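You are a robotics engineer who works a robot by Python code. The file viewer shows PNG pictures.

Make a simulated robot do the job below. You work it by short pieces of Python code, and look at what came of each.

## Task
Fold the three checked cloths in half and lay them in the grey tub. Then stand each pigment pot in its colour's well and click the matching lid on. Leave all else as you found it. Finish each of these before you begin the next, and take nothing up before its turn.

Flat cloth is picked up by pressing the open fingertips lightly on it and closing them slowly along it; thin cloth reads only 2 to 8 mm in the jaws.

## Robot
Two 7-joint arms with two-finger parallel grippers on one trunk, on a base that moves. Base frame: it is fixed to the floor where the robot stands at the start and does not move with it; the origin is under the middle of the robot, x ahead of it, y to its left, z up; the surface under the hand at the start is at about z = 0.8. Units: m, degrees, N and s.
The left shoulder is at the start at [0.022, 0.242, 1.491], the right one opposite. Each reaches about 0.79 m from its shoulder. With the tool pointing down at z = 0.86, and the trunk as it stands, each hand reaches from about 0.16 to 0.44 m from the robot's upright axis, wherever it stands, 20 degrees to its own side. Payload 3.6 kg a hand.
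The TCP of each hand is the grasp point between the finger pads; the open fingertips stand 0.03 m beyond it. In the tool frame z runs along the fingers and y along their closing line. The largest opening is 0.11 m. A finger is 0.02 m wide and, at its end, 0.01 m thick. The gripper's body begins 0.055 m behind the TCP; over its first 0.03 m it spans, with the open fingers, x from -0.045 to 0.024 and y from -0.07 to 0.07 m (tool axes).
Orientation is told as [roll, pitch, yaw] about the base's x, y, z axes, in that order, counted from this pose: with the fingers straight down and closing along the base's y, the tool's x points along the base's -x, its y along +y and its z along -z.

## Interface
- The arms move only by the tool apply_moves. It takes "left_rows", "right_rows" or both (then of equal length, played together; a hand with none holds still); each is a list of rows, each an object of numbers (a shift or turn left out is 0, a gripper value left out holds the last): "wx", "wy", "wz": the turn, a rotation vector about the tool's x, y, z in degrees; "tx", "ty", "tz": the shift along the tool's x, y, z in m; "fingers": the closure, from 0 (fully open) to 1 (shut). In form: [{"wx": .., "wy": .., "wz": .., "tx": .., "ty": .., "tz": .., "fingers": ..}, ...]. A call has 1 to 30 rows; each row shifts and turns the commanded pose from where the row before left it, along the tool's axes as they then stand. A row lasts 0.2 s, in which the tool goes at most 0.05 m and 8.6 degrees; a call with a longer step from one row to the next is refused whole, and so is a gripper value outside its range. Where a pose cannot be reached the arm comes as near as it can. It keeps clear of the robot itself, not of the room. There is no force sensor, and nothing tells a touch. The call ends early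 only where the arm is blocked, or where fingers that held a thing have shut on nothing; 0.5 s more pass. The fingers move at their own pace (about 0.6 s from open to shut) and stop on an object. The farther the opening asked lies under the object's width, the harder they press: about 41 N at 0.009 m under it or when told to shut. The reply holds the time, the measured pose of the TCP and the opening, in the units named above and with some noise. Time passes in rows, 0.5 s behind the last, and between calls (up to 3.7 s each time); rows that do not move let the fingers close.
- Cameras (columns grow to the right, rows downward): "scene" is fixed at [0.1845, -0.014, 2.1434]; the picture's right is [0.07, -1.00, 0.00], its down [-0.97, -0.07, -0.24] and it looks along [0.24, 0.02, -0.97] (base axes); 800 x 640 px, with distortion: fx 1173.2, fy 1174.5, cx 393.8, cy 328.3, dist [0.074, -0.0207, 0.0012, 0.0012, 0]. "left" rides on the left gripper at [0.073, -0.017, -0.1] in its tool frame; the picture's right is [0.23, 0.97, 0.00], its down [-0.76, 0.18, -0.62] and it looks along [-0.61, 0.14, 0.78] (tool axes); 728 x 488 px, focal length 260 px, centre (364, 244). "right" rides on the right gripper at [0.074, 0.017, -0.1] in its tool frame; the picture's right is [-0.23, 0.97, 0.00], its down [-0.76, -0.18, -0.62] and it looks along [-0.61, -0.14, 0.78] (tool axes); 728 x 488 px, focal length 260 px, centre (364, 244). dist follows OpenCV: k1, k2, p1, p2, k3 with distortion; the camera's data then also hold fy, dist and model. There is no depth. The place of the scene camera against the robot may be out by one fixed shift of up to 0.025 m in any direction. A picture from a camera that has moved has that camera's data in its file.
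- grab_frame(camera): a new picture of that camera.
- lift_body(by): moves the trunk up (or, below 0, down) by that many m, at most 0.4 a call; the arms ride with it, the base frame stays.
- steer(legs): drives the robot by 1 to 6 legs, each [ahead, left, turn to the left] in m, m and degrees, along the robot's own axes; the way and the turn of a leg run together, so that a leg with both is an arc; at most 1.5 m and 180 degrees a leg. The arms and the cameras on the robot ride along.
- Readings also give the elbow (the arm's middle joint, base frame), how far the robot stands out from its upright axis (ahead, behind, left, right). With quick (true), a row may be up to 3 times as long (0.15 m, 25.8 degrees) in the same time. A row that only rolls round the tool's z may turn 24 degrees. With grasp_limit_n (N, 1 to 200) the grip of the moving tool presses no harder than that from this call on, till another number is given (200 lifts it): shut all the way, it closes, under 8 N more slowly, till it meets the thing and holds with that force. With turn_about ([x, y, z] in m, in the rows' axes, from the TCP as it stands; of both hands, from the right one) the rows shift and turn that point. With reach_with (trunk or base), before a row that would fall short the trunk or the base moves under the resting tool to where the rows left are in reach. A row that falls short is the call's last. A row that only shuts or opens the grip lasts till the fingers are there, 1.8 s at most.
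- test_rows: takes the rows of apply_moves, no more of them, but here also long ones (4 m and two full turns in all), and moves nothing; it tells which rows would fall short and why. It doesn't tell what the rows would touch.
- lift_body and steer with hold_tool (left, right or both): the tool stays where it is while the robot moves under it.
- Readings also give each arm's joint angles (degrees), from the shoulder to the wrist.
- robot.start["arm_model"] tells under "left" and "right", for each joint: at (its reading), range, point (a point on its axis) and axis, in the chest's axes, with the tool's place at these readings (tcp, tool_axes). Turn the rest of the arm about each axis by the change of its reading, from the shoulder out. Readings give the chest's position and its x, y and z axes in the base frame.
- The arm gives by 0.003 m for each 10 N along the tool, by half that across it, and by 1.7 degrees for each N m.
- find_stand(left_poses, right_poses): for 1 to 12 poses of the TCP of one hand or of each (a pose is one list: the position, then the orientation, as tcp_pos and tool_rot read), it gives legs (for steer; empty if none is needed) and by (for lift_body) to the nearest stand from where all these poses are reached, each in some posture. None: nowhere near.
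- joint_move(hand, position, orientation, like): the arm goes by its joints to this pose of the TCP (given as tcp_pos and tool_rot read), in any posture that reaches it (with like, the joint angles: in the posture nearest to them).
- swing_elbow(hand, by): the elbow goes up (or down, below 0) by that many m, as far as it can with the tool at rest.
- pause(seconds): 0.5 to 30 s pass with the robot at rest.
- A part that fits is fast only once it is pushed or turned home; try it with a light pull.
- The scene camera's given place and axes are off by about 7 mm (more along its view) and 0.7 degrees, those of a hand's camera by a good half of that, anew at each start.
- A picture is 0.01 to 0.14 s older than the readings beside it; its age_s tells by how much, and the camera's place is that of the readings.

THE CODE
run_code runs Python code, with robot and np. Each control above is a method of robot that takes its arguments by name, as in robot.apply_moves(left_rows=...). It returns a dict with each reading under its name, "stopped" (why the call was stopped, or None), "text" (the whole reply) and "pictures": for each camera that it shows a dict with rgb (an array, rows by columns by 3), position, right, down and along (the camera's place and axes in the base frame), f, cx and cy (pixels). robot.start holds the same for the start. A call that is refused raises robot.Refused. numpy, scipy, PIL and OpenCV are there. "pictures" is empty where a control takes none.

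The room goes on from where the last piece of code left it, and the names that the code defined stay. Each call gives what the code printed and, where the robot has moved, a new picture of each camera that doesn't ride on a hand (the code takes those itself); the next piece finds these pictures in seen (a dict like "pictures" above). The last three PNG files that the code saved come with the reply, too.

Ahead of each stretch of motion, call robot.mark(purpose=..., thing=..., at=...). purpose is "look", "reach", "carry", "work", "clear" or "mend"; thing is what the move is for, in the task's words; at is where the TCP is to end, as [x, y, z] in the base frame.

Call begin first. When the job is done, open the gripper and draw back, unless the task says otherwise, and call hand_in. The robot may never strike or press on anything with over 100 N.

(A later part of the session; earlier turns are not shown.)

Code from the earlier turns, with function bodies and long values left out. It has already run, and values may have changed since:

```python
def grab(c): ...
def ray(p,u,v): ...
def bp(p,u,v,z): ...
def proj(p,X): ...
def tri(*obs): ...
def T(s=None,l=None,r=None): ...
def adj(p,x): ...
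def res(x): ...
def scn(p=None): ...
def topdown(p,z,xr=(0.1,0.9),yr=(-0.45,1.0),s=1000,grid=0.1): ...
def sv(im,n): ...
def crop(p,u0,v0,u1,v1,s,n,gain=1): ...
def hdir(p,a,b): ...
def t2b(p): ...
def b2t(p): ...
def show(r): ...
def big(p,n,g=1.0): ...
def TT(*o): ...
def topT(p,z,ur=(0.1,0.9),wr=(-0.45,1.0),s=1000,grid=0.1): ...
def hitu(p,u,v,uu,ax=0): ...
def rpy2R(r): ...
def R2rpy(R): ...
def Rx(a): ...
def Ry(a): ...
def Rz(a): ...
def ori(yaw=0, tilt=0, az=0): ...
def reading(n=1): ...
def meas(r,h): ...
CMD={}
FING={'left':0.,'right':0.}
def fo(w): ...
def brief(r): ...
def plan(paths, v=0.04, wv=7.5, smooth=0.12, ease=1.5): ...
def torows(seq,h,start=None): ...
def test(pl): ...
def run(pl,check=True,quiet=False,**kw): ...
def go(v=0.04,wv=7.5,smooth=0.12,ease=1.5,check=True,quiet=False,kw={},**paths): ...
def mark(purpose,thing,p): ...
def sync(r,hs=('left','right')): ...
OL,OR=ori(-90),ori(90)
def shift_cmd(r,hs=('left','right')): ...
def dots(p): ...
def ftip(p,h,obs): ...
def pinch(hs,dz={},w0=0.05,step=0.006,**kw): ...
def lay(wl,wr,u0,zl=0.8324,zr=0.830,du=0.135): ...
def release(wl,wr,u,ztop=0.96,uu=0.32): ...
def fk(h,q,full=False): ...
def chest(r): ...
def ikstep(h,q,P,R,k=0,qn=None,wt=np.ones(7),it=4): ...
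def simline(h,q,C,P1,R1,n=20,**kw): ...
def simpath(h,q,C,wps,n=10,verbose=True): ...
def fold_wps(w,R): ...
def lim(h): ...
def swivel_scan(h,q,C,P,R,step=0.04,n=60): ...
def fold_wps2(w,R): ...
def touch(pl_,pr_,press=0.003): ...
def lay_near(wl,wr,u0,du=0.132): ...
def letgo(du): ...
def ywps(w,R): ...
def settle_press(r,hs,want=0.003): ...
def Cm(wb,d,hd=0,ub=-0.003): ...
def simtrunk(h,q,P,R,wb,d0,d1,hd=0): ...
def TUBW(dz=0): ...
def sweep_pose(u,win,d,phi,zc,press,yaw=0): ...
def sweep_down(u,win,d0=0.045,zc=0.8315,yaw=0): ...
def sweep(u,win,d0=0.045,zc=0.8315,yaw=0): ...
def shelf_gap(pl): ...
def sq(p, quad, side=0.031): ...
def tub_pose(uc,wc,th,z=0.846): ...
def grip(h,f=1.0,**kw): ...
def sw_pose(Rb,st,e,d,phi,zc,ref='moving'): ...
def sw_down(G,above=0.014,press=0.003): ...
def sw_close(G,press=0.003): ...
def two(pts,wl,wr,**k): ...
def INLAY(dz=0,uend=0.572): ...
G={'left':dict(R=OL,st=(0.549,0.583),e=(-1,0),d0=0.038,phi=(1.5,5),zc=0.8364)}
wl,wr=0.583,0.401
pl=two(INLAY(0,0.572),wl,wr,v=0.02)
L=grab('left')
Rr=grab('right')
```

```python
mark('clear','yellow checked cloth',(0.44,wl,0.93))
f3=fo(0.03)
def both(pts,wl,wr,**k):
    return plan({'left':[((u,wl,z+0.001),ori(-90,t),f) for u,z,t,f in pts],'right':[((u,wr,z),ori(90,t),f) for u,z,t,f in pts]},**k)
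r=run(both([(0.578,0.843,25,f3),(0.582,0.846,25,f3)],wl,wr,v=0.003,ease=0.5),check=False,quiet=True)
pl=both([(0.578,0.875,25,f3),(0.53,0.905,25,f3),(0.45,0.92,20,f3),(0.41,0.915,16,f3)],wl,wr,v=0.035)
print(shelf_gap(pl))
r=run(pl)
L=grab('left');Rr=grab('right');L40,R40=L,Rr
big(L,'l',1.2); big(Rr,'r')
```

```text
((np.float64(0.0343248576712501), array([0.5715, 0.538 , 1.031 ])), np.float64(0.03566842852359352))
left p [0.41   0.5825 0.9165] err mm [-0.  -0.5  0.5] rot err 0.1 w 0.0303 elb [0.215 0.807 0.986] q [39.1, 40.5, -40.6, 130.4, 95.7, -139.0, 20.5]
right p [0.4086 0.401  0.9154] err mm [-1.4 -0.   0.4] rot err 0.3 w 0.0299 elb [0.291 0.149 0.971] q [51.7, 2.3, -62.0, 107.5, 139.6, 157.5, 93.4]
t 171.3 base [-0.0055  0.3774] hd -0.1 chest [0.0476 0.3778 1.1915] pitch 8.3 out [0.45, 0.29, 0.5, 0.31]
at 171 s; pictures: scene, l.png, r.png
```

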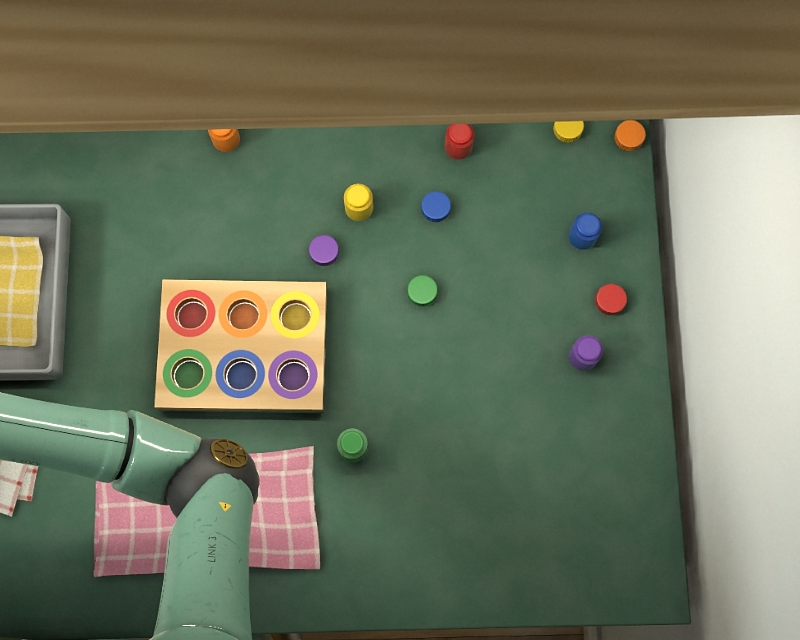

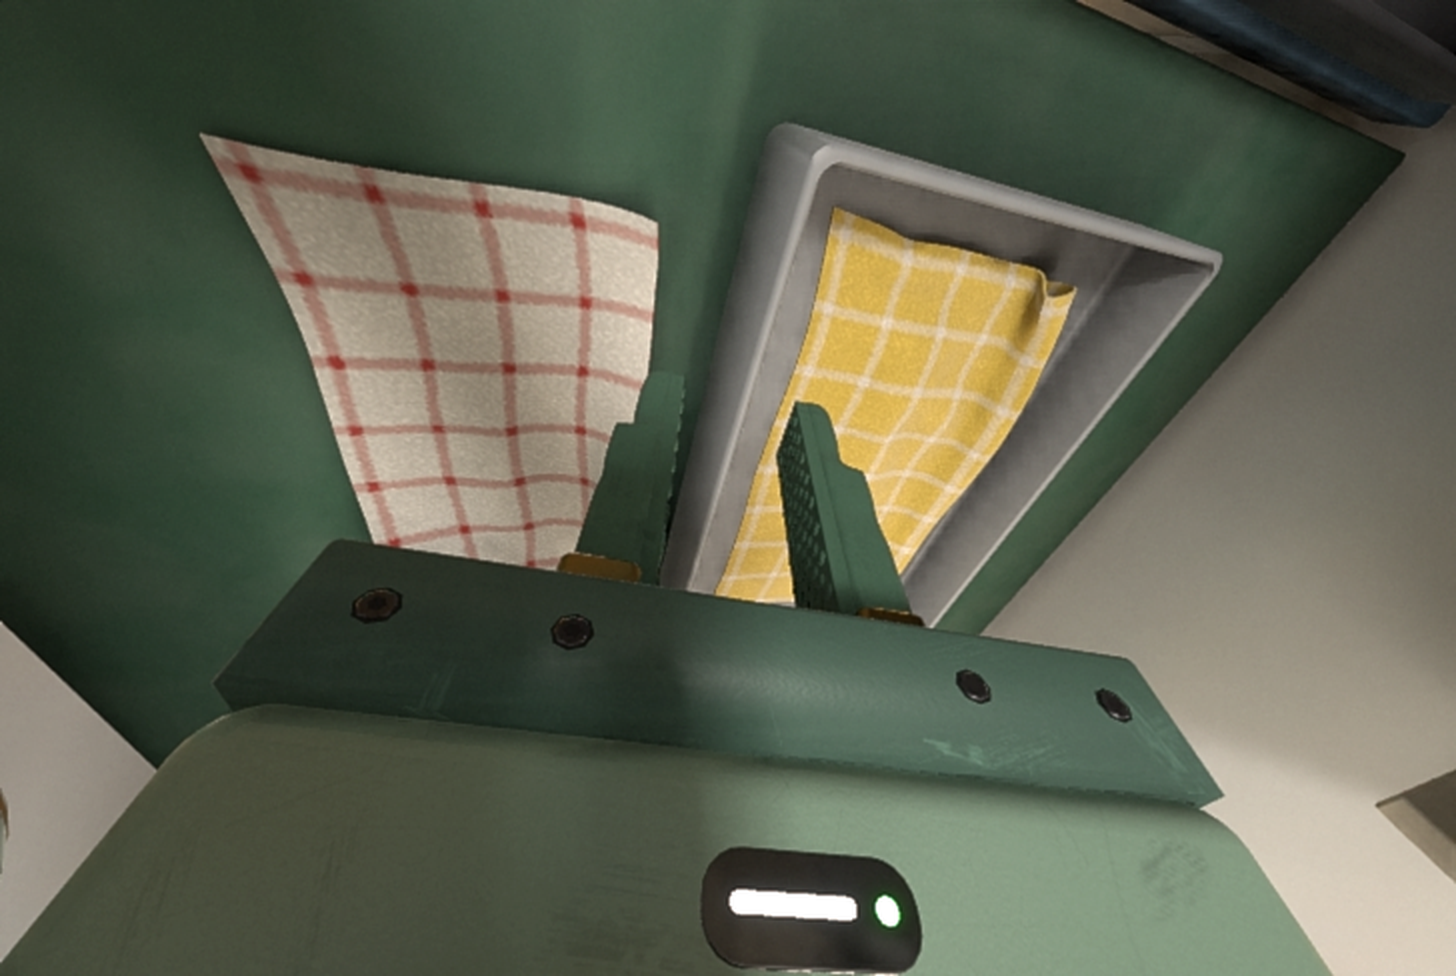

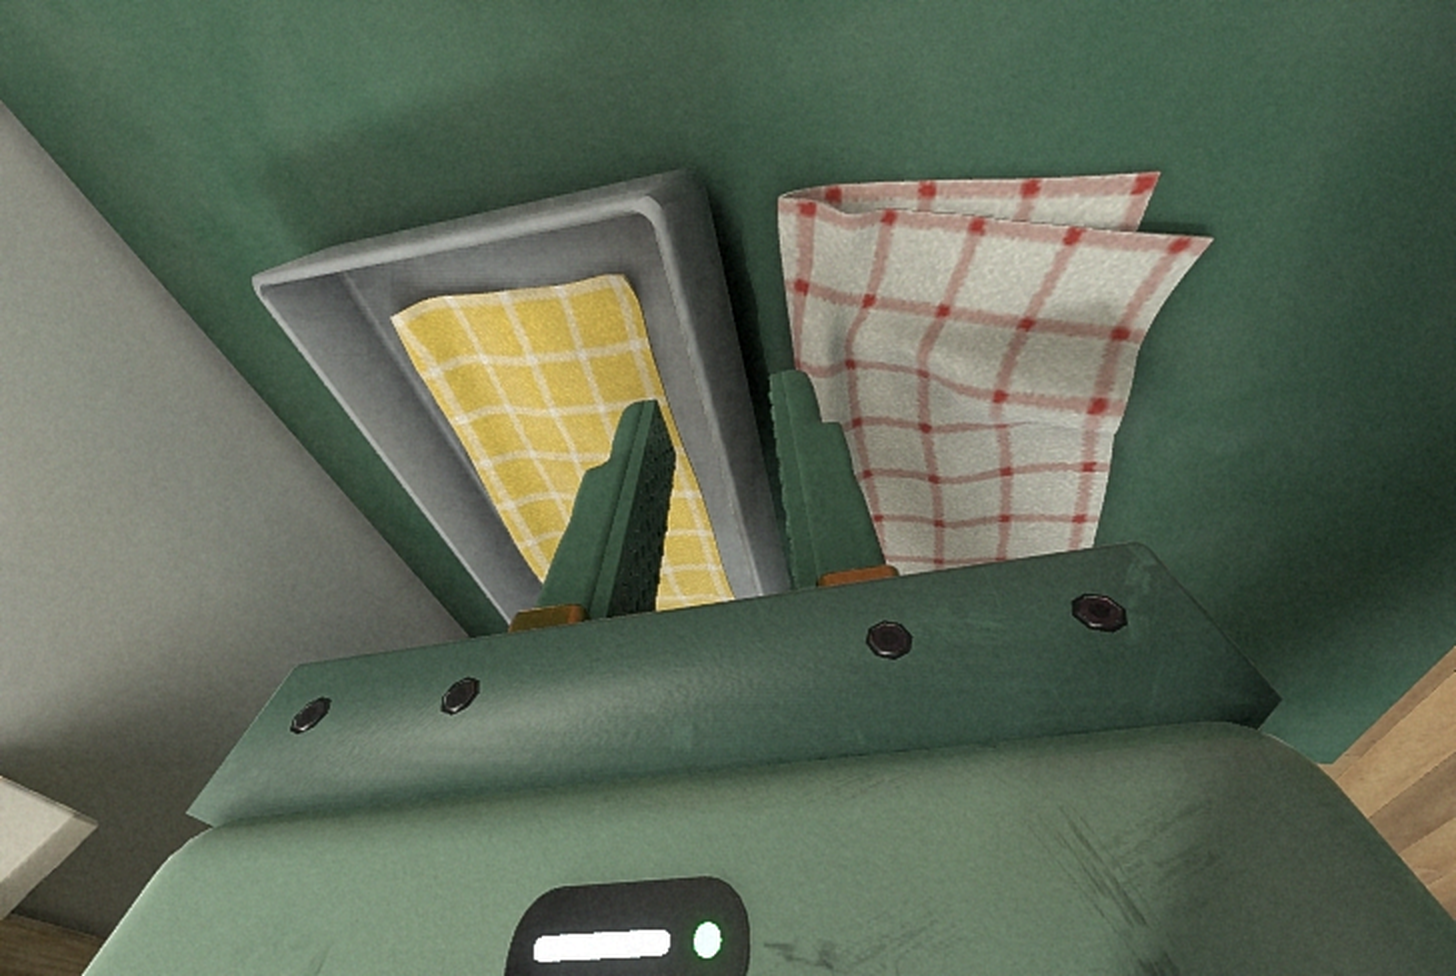

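```python
a=topT(L40,0.806,(0.24,0.66),(0.44,0.68),2200,0.02); b=topT(R40,0.806,(0.24,0.66),(0.32,0.56),2200,0.02)
print(type(a))
sv(np.hstack([np.asarray(a),np.asarray(b)]),'t')
try: print(G)
except Exception as e: print(e)
```

```text
<class 'numpy.ndarray'>
{'left': {'R': array([[-0.,  1.,  0.],
       [ 1.,  0.,  0.],
       [ 0.,  0., -1.]]), 'st': (0.549, 0.583), 'e': (-1, 0), 'd0': 0.038, 'phi': (1.5, 5), 'zc': np.float64(0.8380082104396521)}}
at 171 s; pictures: t.png
```

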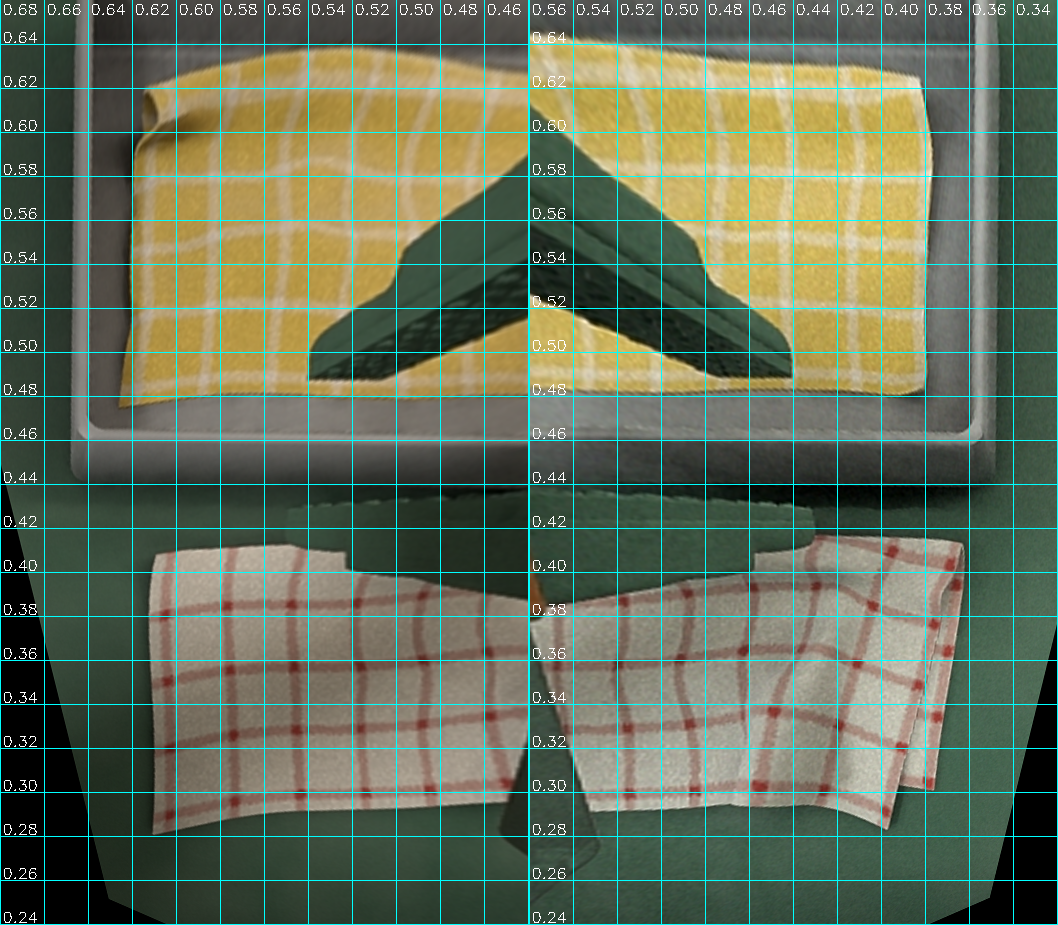

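```python
def toolpt(pic,h,rr,u,v,x=0.01):
    P,R=meas(rr,h)
    # ray in table frame
    p0=np.array(hitu(pic,u/2,v/2,0.5,2)); p1=np.array(hitu(pic,u/2,v/2,0.7,2))
    a=R.T@(p0-P); b=R.T@(p1-P); t=(x-a[0])/(b[0]-a[0]); return a+t*(b-a)
for p in [(772,374),(806,372),(822,421),(840,423),(880,565),(795,588)]:
    print(p,np.round(toolpt(R40,'right',r,*p),4))
for p in [(655,199),(665,220),(710,400),(765,590),(690,175),(780,560)]:
    print(p,np.round(hitu(R40,p[0]/2,p[1]/2,0.845,2),4),np.round(hitu(R40,p[0]/2,p[1]/2,0.803,2),4))
crop(R40,300,70,460,310,4,'r',1.5)
```

```text
(772, 374) [0.01   0.0144 0.0279]
(806, 372) [0.01   0.0233 0.025 ]
(822, 421) [0.01   0.024  0.0001]
(840, 423) [ 0.01    0.0277 -0.0021]
(880, 565) [ 0.01    0.0269 -0.0443]
(795, 588) [ 0.01    0.0132 -0.0463]
(655, 199) [0.4408 0.3505 0.845 ] [0.4608 0.3565 0.803 ]
(665, 220) [0.4395 0.3566 0.845 ] [0.4591 0.3642 0.803 ]
(710, 400) [0.4415 0.4206 0.845 ] [0.4616 0.4448 0.803 ]
(765, 590) [0.4409 0.534  0.845 ] [0.4609 0.5876 0.803 ]
(690, 175) [0.428  0.3464 0.845 ] [0.4446 0.3514 0.803 ]
(780, 560) [0.4289 0.5102 0.845 ] [0.4457 0.5576 0.803 ]
at 171 s; pictures: r.png
```

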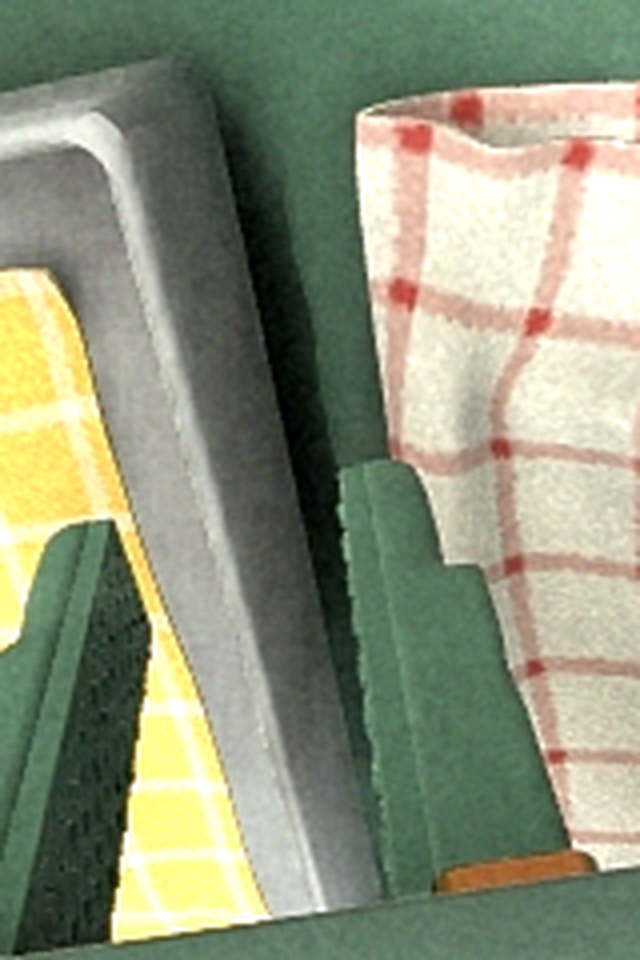

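```python
G={'left':dict(R=OL,st=(0.414,0.571),e=(-1,0),d0=0.033,phi=(3,5),zc=0.833),
   'right':dict(R=OR,st=(0.416,0.403),e=(-1,0),d0=0.035,phi=(3,5),zc=0.830)}
mark('reach','white checked cloth',(0.40,0.571,0.833))
r=sw_down(G)
L=grab('left');Rr=grab('right')
crop(L,250,100,500,330,4,'l',1.4); crop(Rr,250,100,500,330,4,'r',1.2)
```

```text
left p [0.3958 0.5708 0.8345] err mm [-0.2 -0.2  3.5] rot err 0.2 w 0.0330 elb [0.196 0.778 0.953] q [32.0, 34.2, -41.2, 117.5, 91.7, -135.5, 11.8]
right p [0.3956 0.4025 0.832 ] err mm [-1.3 -0.5  3.9] rot err 0.4 w 0.0337 elb [0.241 0.169 0.932] q [39.3, -1.8, -53.9, 94.7, 144.9, 146.0, 91.0]
t 172.9 base [-0.0055  0.3774] hd -0.1 chest [0.0463 0.3777 1.1923] pitch 8.2 out [0.45, 0.29, 0.48, 0.31]
{'left': np.float64(0.8335), 'right': np.float64(0.8309)}
at 173 s; pictures: scene, l.png, r.png
```

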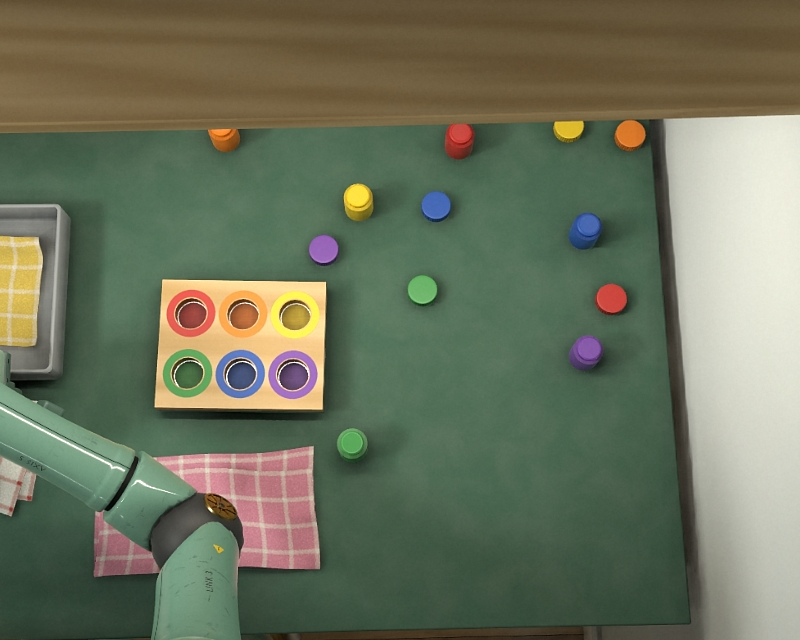

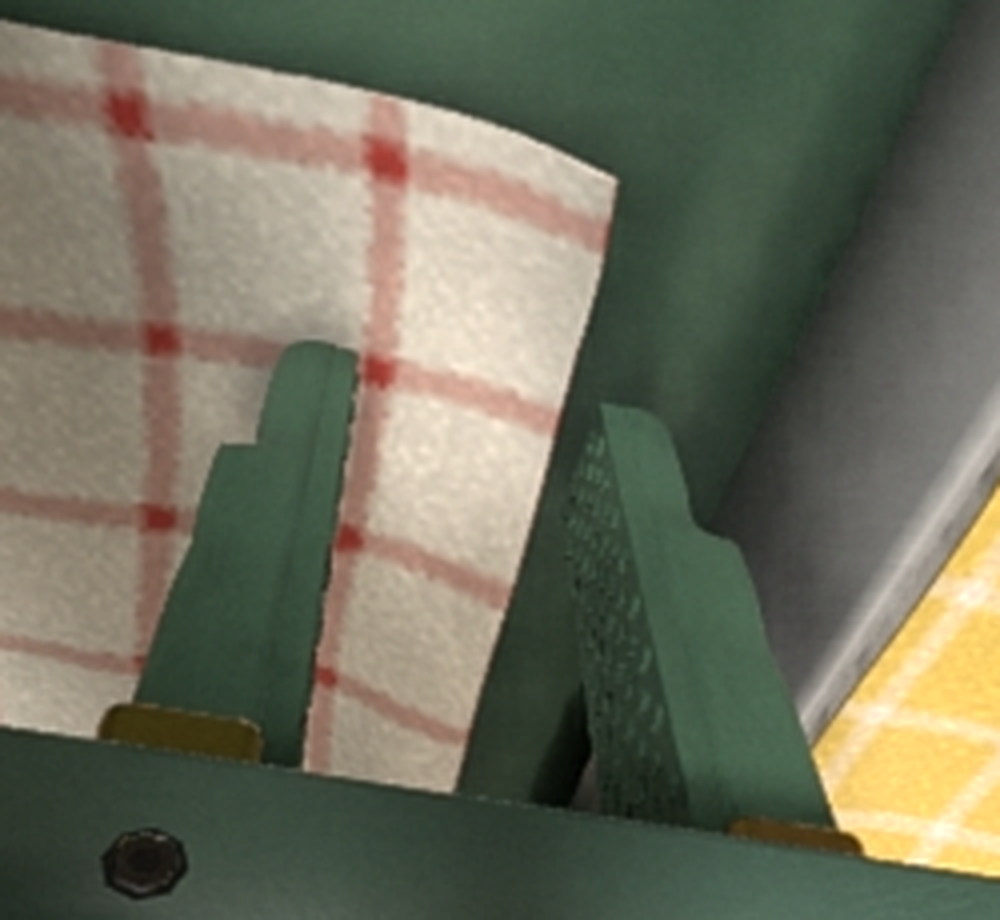

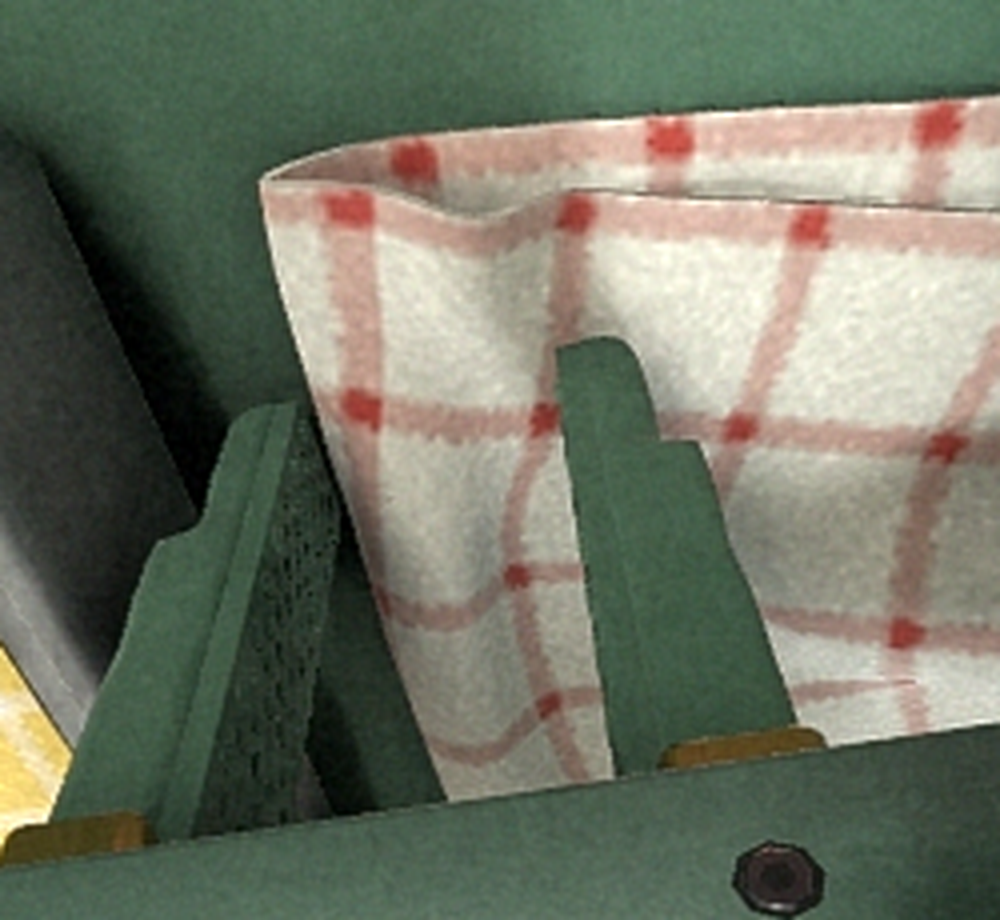

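```python
def sw_part(G,ds,press=0.003):
    pl={}
    for h,g in G.items():
        rows=[]
        for d in ds[h]:
            ph=np.interp(d,[0.005,g['d0']],[g['phi'][-1],g['phi'][0]])
            P,R,f=sw_pose(g['R'],g['st'],g['e'],d,ph,g['zc']-press,g.get('ref','moving'))
            rows.append((P,R,f))
        pl[h]=rows
    return pl
x=sw_pose(OL,(0.414,0.571),(-1,0),0.033,3,0.83); print(x)
pl=sw_part(G,{'left':[0.029,0.025,0.021],'right':[0.031,0.027,0.023]})
print(pl['left'][0], CMD['left'][0])
r=run(pl,check=False)
L=grab('left');Rr=grab('right')
crop(L,250,100,500,330,4,'l',1.4); crop(Rr,250,100,500,330,4,'r',1.2)
```

```text
(array([0.3959, 0.571 , 0.831 ]), array([[-0.    ,  0.9986,  0.0523],
       [ 1.    ,  0.    ,  0.    ],
       [-0.    ,  0.0523, -0.9986]]), 0.7)
(array([0.3978, 0.571 , 0.8315]), array([[-0.    ,  0.9984,  0.0573],
       [ 1.    ,  0.    ,  0.    ],
       [-0.    ,  0.0573, -0.9984]]), 0.7363636363636363) [0.3959 0.571  0.831 ]
left p [0.4001 0.57   0.8342] err mm [-1.4 -1.   2.8] rot err 0.5 w 0.0207 elb [0.199 0.776 0.952] q [32.6, 33.7, -41.3, 116.6, 91.3, -135.3, 11.2]
right p [0.3997 0.4029 0.832 ] err mm [-2.8 -0.1  3.1] rot err 0.7 w 0.0207 elb [0.241 0.17  0.932] q [39.3, -2.1, -53.4, 94.2, 144.7, 145.2, 90.7]
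t 174.0 base [-0.0056  0.3774] hd -0.1 chest [0.046  0.3779 1.192 ] pitch 8.2 out [0.46, 0.29, 0.47, 0.3]
at 174 s; pictures: scene, l.png, r.png
```

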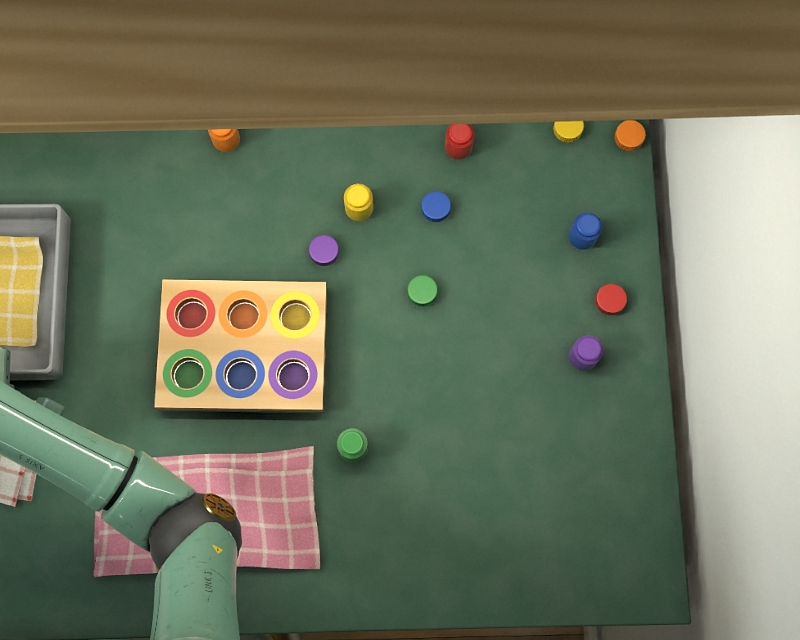

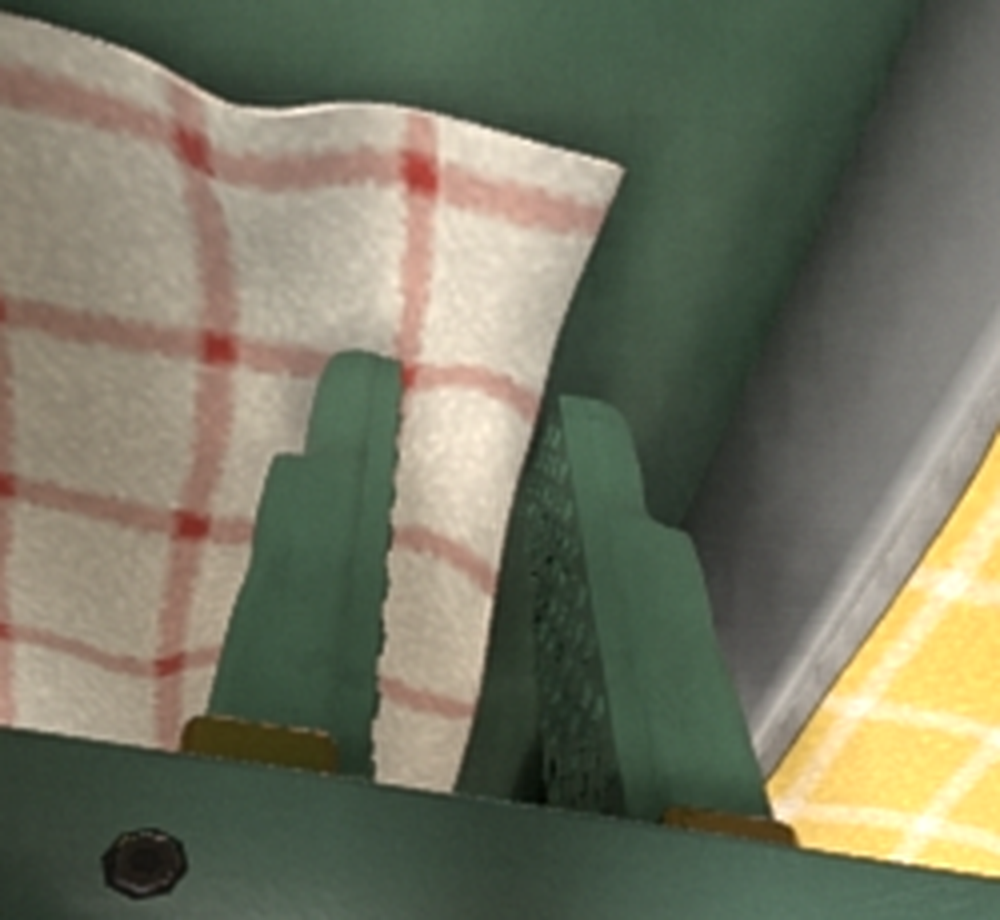

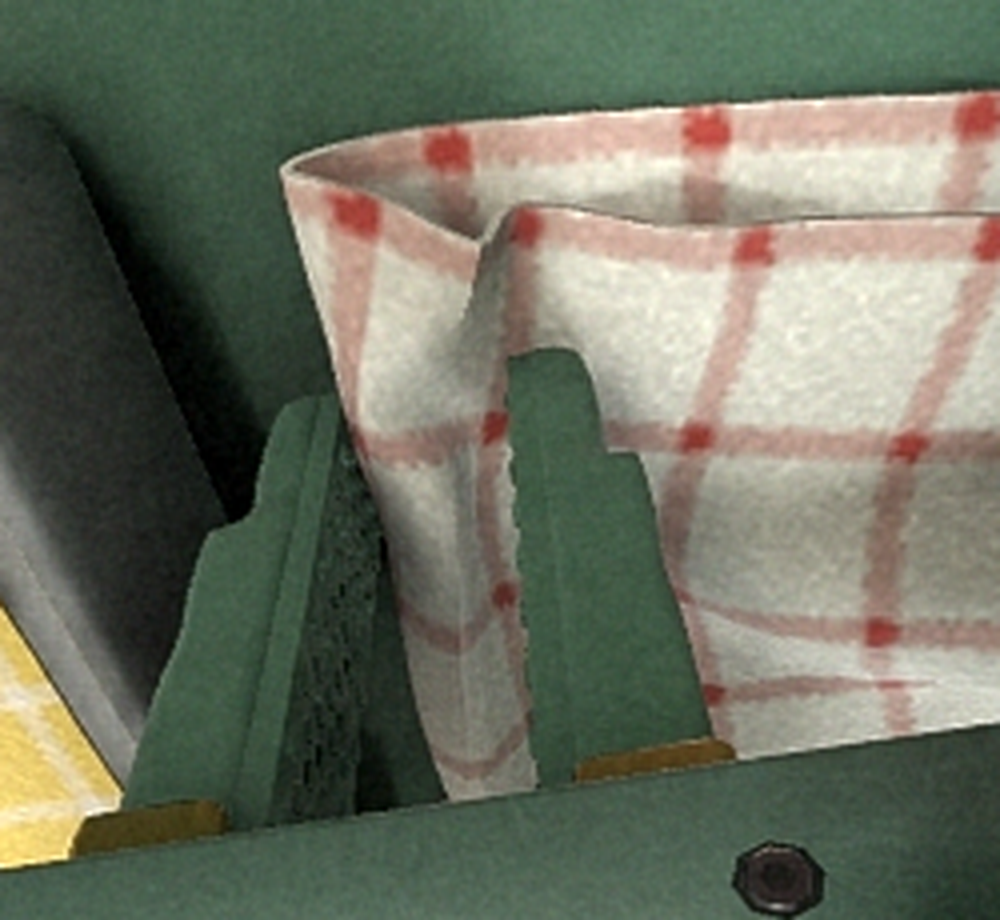

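```python
pl={}
for h,st in (('left',(0.393,0.571)),('right',(0.394,0.403))):
    g=G[h]; rows=[]
    for d,ph,f in [(0.021,0,None),(0.021,3.5,None),(0.017,4,None),(0.013,4.5,None),(0.013,4.5,None),(0.009,4.5,1.0),(0.006,4,1.0),(0.006,3,1.0)]:
        P,R,ff=sw_pose(g['R'],st,(1,0),d,ph,g['zc']-0.003,'stat')
        if f is None and d==0.021: ff=FING[h]
        rows.append((P,R,ff if f is None else f))
    pl[h]=rows
print([np.round(x[0],4) for x in pl['left']], CMD['left'][0])
r=run(pl,check=False)
L=grab('left');Rr=grab('right')
crop(L,250,100,500,330,4,'l',1.4); crop(Rr,250,100,500,330,4,'r',1.2)
```

```text
[array([0.4035, 0.571 , 0.8305]), array([0.4053, 0.571 , 0.8295]), array([0.4036, 0.571 , 0.8295]), array([0.4019, 0.571 , 0.8296]), array([0.4019, 0.571 , 0.8296]), array([0.3999, 0.571 , 0.8297]), array([0.3981, 0.571 , 0.8299]), array([0.3976, 0.571 , 0.8301])] [0.4015 0.571  0.8314]
left p [0.3988 0.5699 0.8331] err mm [ 1.2 -1.1  3. ] rot err 0.5 w 0.0020 elb [0.214 0.777 0.962] q [36.5, 34.3, -44.0, 112.8, 100.1, -137.6, 13.9]
right p [0.3989 0.4031 0.8309] err mm [0.3 0.1 3.4] rot err 0.4 w 0.0075 elb [0.25  0.174 0.939] q [41.2, -2.9, -52.3, 90.3, 147.2, 149.0, 88.0]
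t 175.9 base [-0.0055  0.3774] hd -0.1 chest [0.0472 0.3777 1.192 ] pitch 8.2 out [0.47, 0.29, 0.48, 0.3]
at 176 s; pictures: scene, l.png, r.png
```

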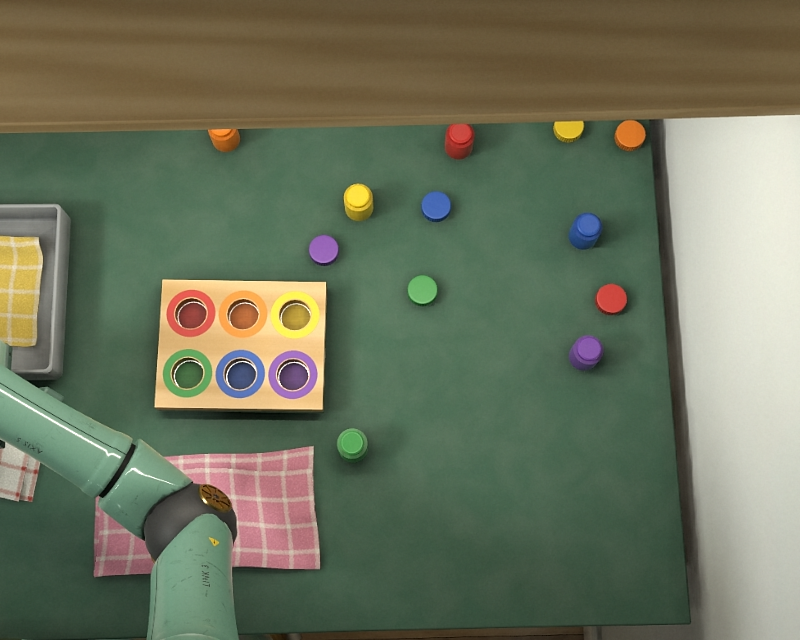

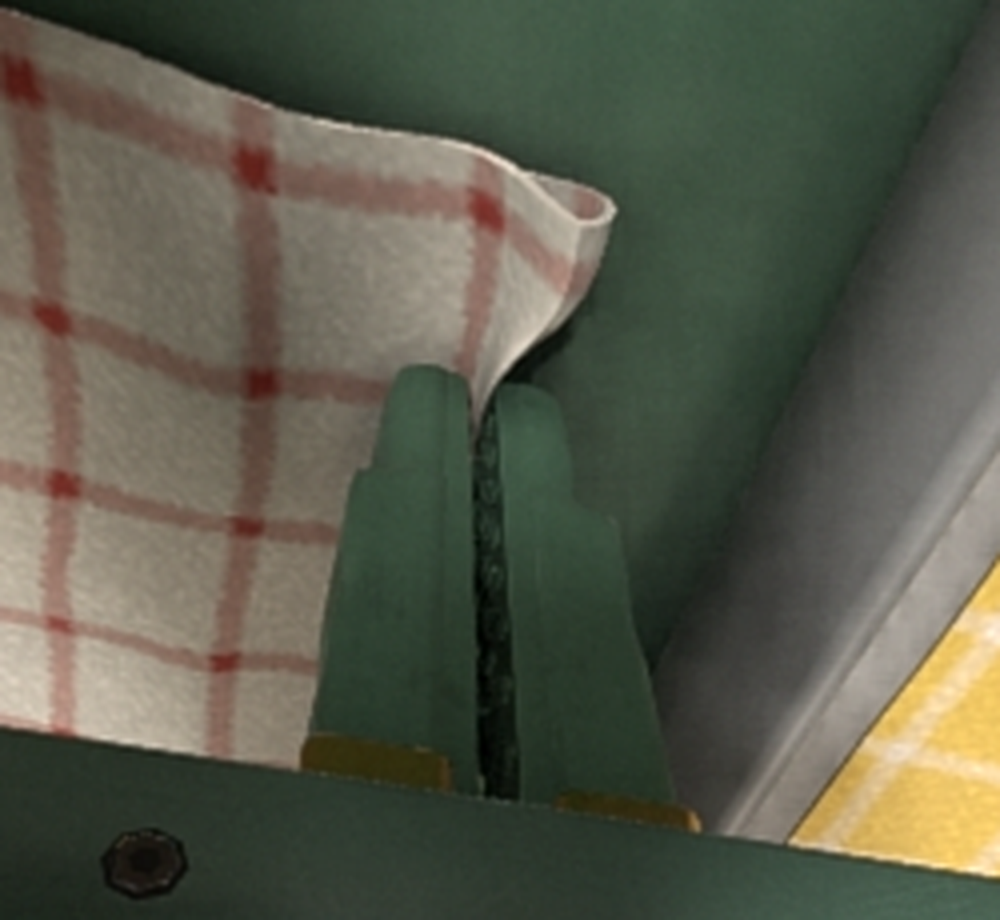

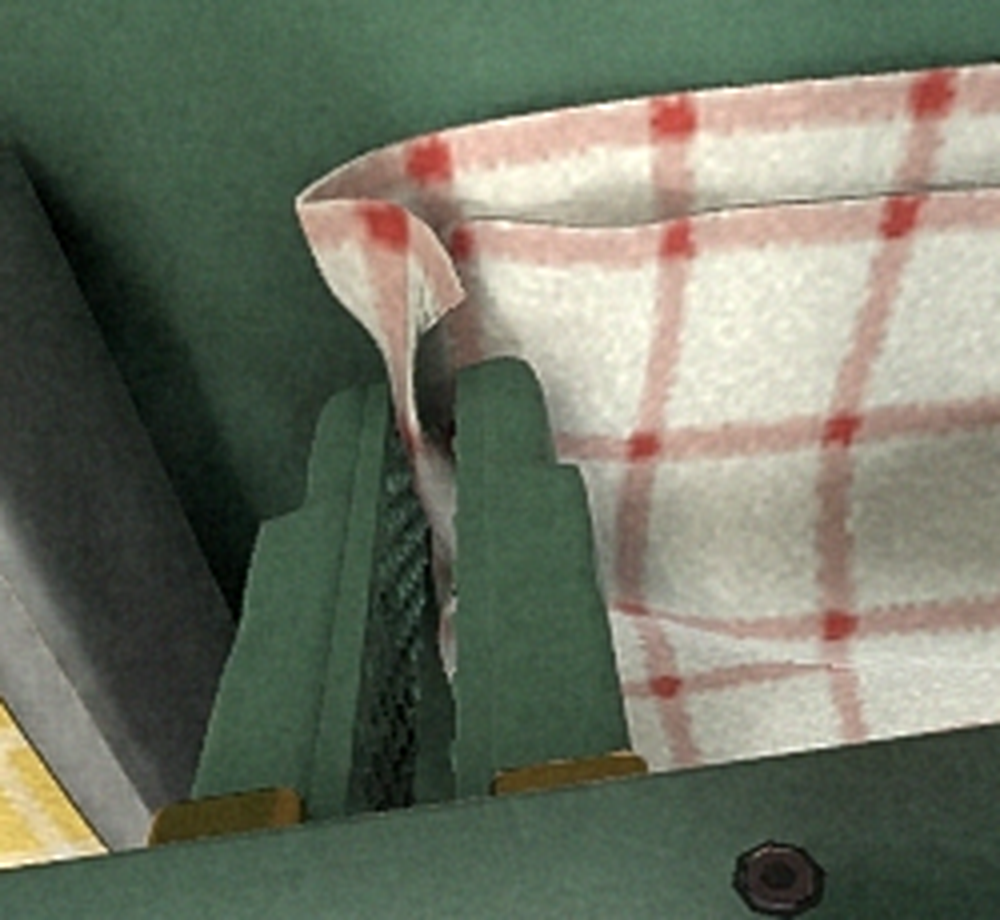

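```python
def tw(pts,**k):
    return plan({'left':[((u,a,z+0.001),ori(-90,t),1.0) for u,z,t,a,b in pts],'right':[((u,b,z),ori(90,t),1.0) for u,z,t,a,b in pts]},**k)
wl,wr=0.584,0.414
pl=tw([(0.394,0.86,2,0.571,0.403),(0.385,0.92,10,0.574,0.405),(0.385,0.97,15,0.581,0.411),(0.40,0.98,15,wl,wr)],v=0.024)
mark('carry','white checked cloth',(0.40,wl,0.98))
r=run(pl)
L=grab('left');Rr=grab('right')
crop(L,250,50,500,330,3.5,'l',1.4); crop(Rr,250,50,500,330,3.5,'r',1.2)
```

```text
left p [0.3997 0.5834 0.9815] err mm [-0.3 -0.6  0.5] rot err 0.1 w 0.0020 elb [0.253 0.833 1.054] q [57.4, 47.2, -48.9, 134.8, 115.2, -140.9, 33.8]
right p [0.3988 0.4135 0.9809] err mm [-1.2 -0.5  0.9] rot err 0.3 w 0.0020 elb [0.34  0.152 1.038] q [67.2, 1.8, -66.4, 109.1, 152.5, 164.5, 100.8]
t 178.2 base [-0.0056  0.3774] hd -0.1 chest [0.0475 0.3782 1.1918] pitch 8.3 out [0.44, 0.29, 0.53, 0.31]
Traceback (most recent call last):
  File "code79", line 8, in <module>
    crop(L,250,50,500,330,3.5,'l',1.4); crop(Rr,250,50,500,330,3.5,'r',1.2)
    ~~~~^^^^^^^^^^^^^^^^^^^^^^^^^^^^^^
  File "code4", line 3, in crop
    im=Image.fromarray(np.clip(p['rgb'][v0:v1,u0:u1]*float(gain),0,255).astype('u1'));im=im.resize((im.width*s,im.height*s),Image.LANCZOS);im.save(n+'.png')
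                                                                                         ~~~~~~~~~^^^^^^^^^^^^^^^^^^^^^^^^^^^^^^^^^^^^^^^^
TypeError: 'float' object cannot be interpreted as an integer
at 179 s; pictures: scene
```

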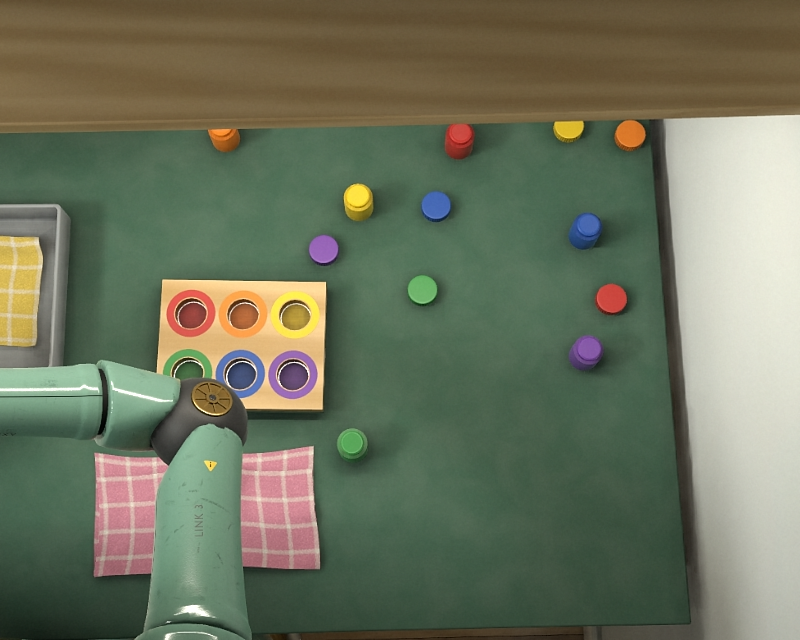

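```python
crop(L,250,50,500,330,3,'l',1.4); crop(Rr,250,50,500,330,3,'r',1.2)
```

```text
at 179 s; pictures: l.png, r.png
```

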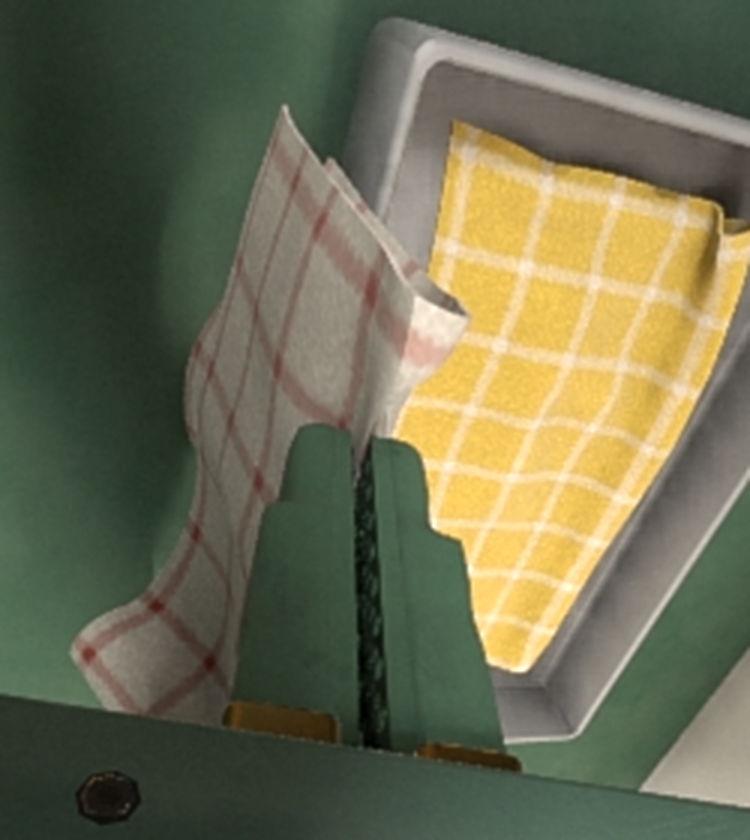

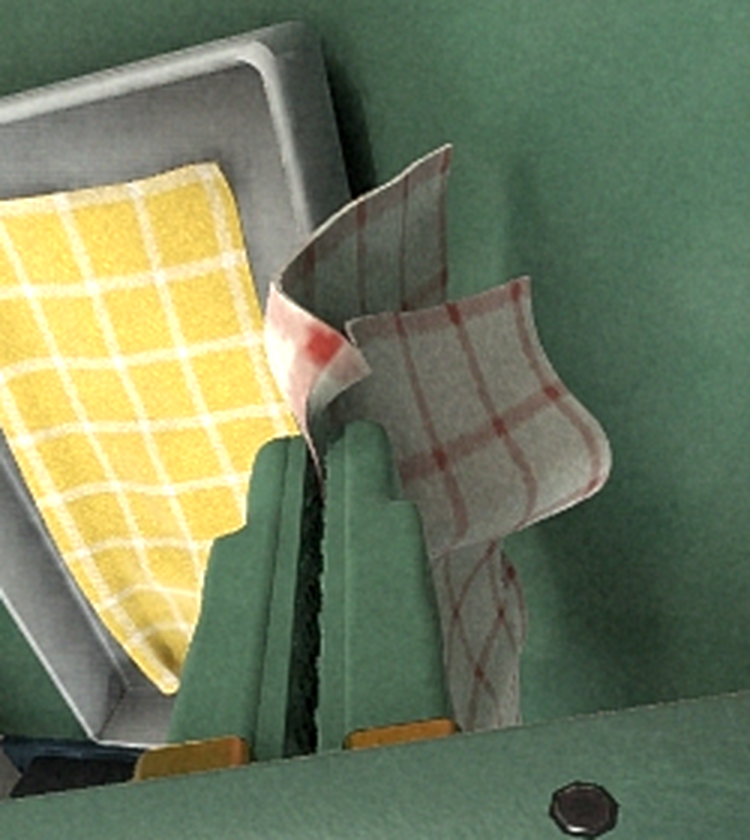

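```python
pl=two(INLAY(0.007,0.568),wl,wr,v=0.02)
print(shelf_gap(pl))
mark('carry','white checked cloth',(0.568,wl,0.85))
r=run(pl)
L=grab('left');Rr=grab('right')
crop(L,30,20,560,330,2,'l',1.4); crop(Rr,200,50,728,330,2,'r',1.2)
```

```text
((np.float64(0.05155470290734482), array([0.4877, 0.584 , 1.0232])), np.float64(0.028294198866572865))
left p [0.5678 0.5832 0.852 ] err mm [-0.2 -0.8  1. ] rot err 0.2 w 0.0020 elb [0.252 0.742 0.967] q [43.4, 26.6, -38.8, 94.1, 59.2, -103.5, -21.2]
right p [0.5671 0.4137 0.8497] err mm [-0.9 -0.3  0.7] rot err 0.1 w 0.0020 elb [0.275 0.224 0.972] q [47.7, -12.9, -40.0, 67.8, 146.6, 105.4, 98.2]
t 181.9 base [-0.0056  0.3774] hd -0.1 chest [0.0474 0.3782 1.1919] pitch 8.2 out [0.6, 0.29, 0.44, 0.3]
at 182 s; pictures: scene, l.png, r.png
```

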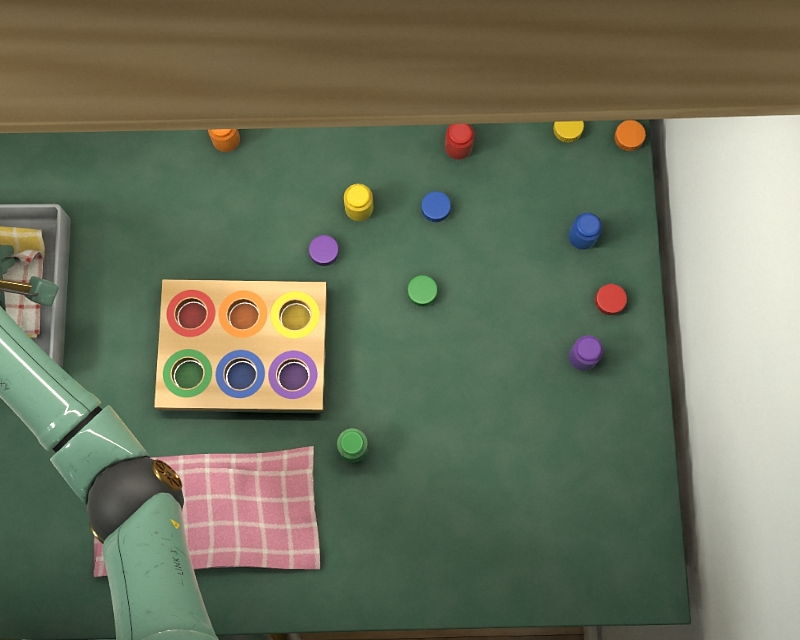

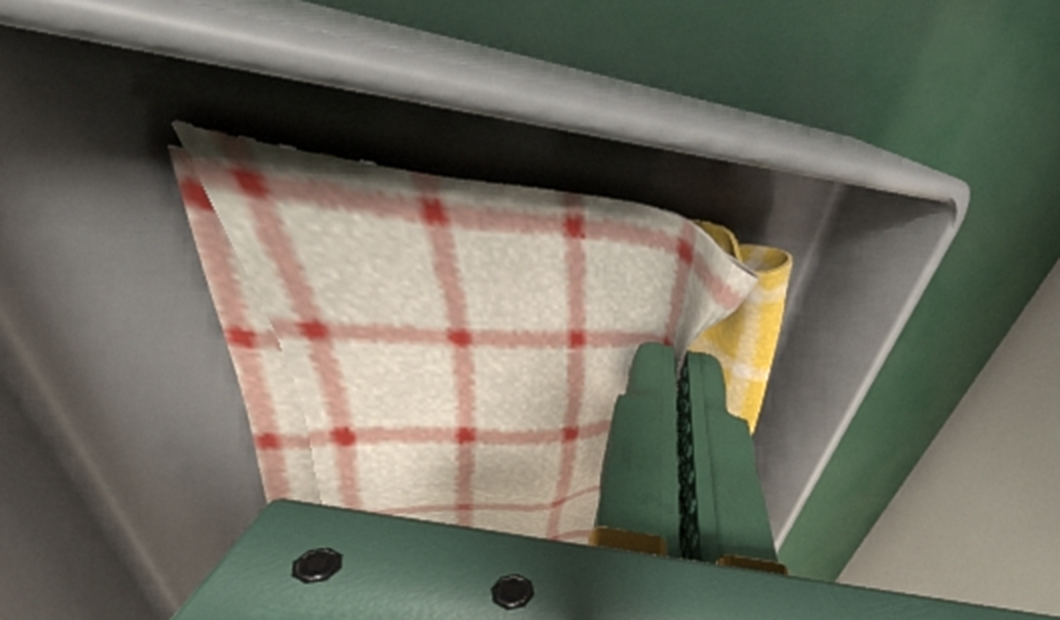

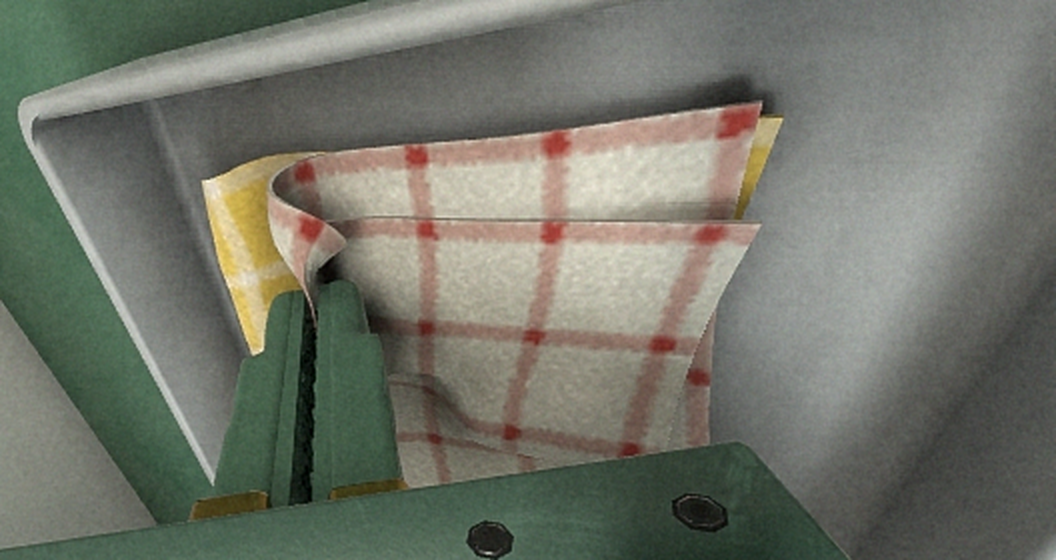

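```python
mark('clear','white checked cloth',(0.45,wl,0.93))
f25=fo(0.024)
r=run(both([(0.576,0.848,25,f25),(0.584,0.851,25,f25)],wl,wr,v=0.005,ease=0.5),check=False,quiet=True)
pl=both([(0.583,0.878,26,f25),(0.53,0.91,25,f3),(0.46,0.93,20,f3)],wl,wr,v=0.035)
print(shelf_gap(pl))
r=run(pl)
L=grab('left');Rr=grab('right');L41,R41=L,Rr
big(L,'l',1.2); big(Rr,'r')
```

```text
((np.float64(0.029108124497916867), array([0.5757, 0.539 , 1.0342])), np.float64(0.04066181084655658))
left p [0.4603 0.5841 0.9312] err mm [0.3 0.1 0.2] rot err 0.2 w 0.0282 elb [0.234 0.789 0.984] q [42.1, 36.2, -37.5, 123.0, 90.3, -136.7, 11.6]
right p [0.4587 0.413  0.9297] err mm [-1.3 -1.  -0.3] rot err 0.4 w 0.0309 elb [0.296 0.172 0.979] q [52.7, -2.3, -56.5, 98.9, 140.0, 148.6, 91.9]
t 185.3 base [-0.0055  0.3774] hd -0.1 chest [0.0475 0.378  1.1916] pitch 8.3 out [0.5, 0.29, 0.49, 0.3]
at 185 s; pictures: scene, l.png, r.png
```

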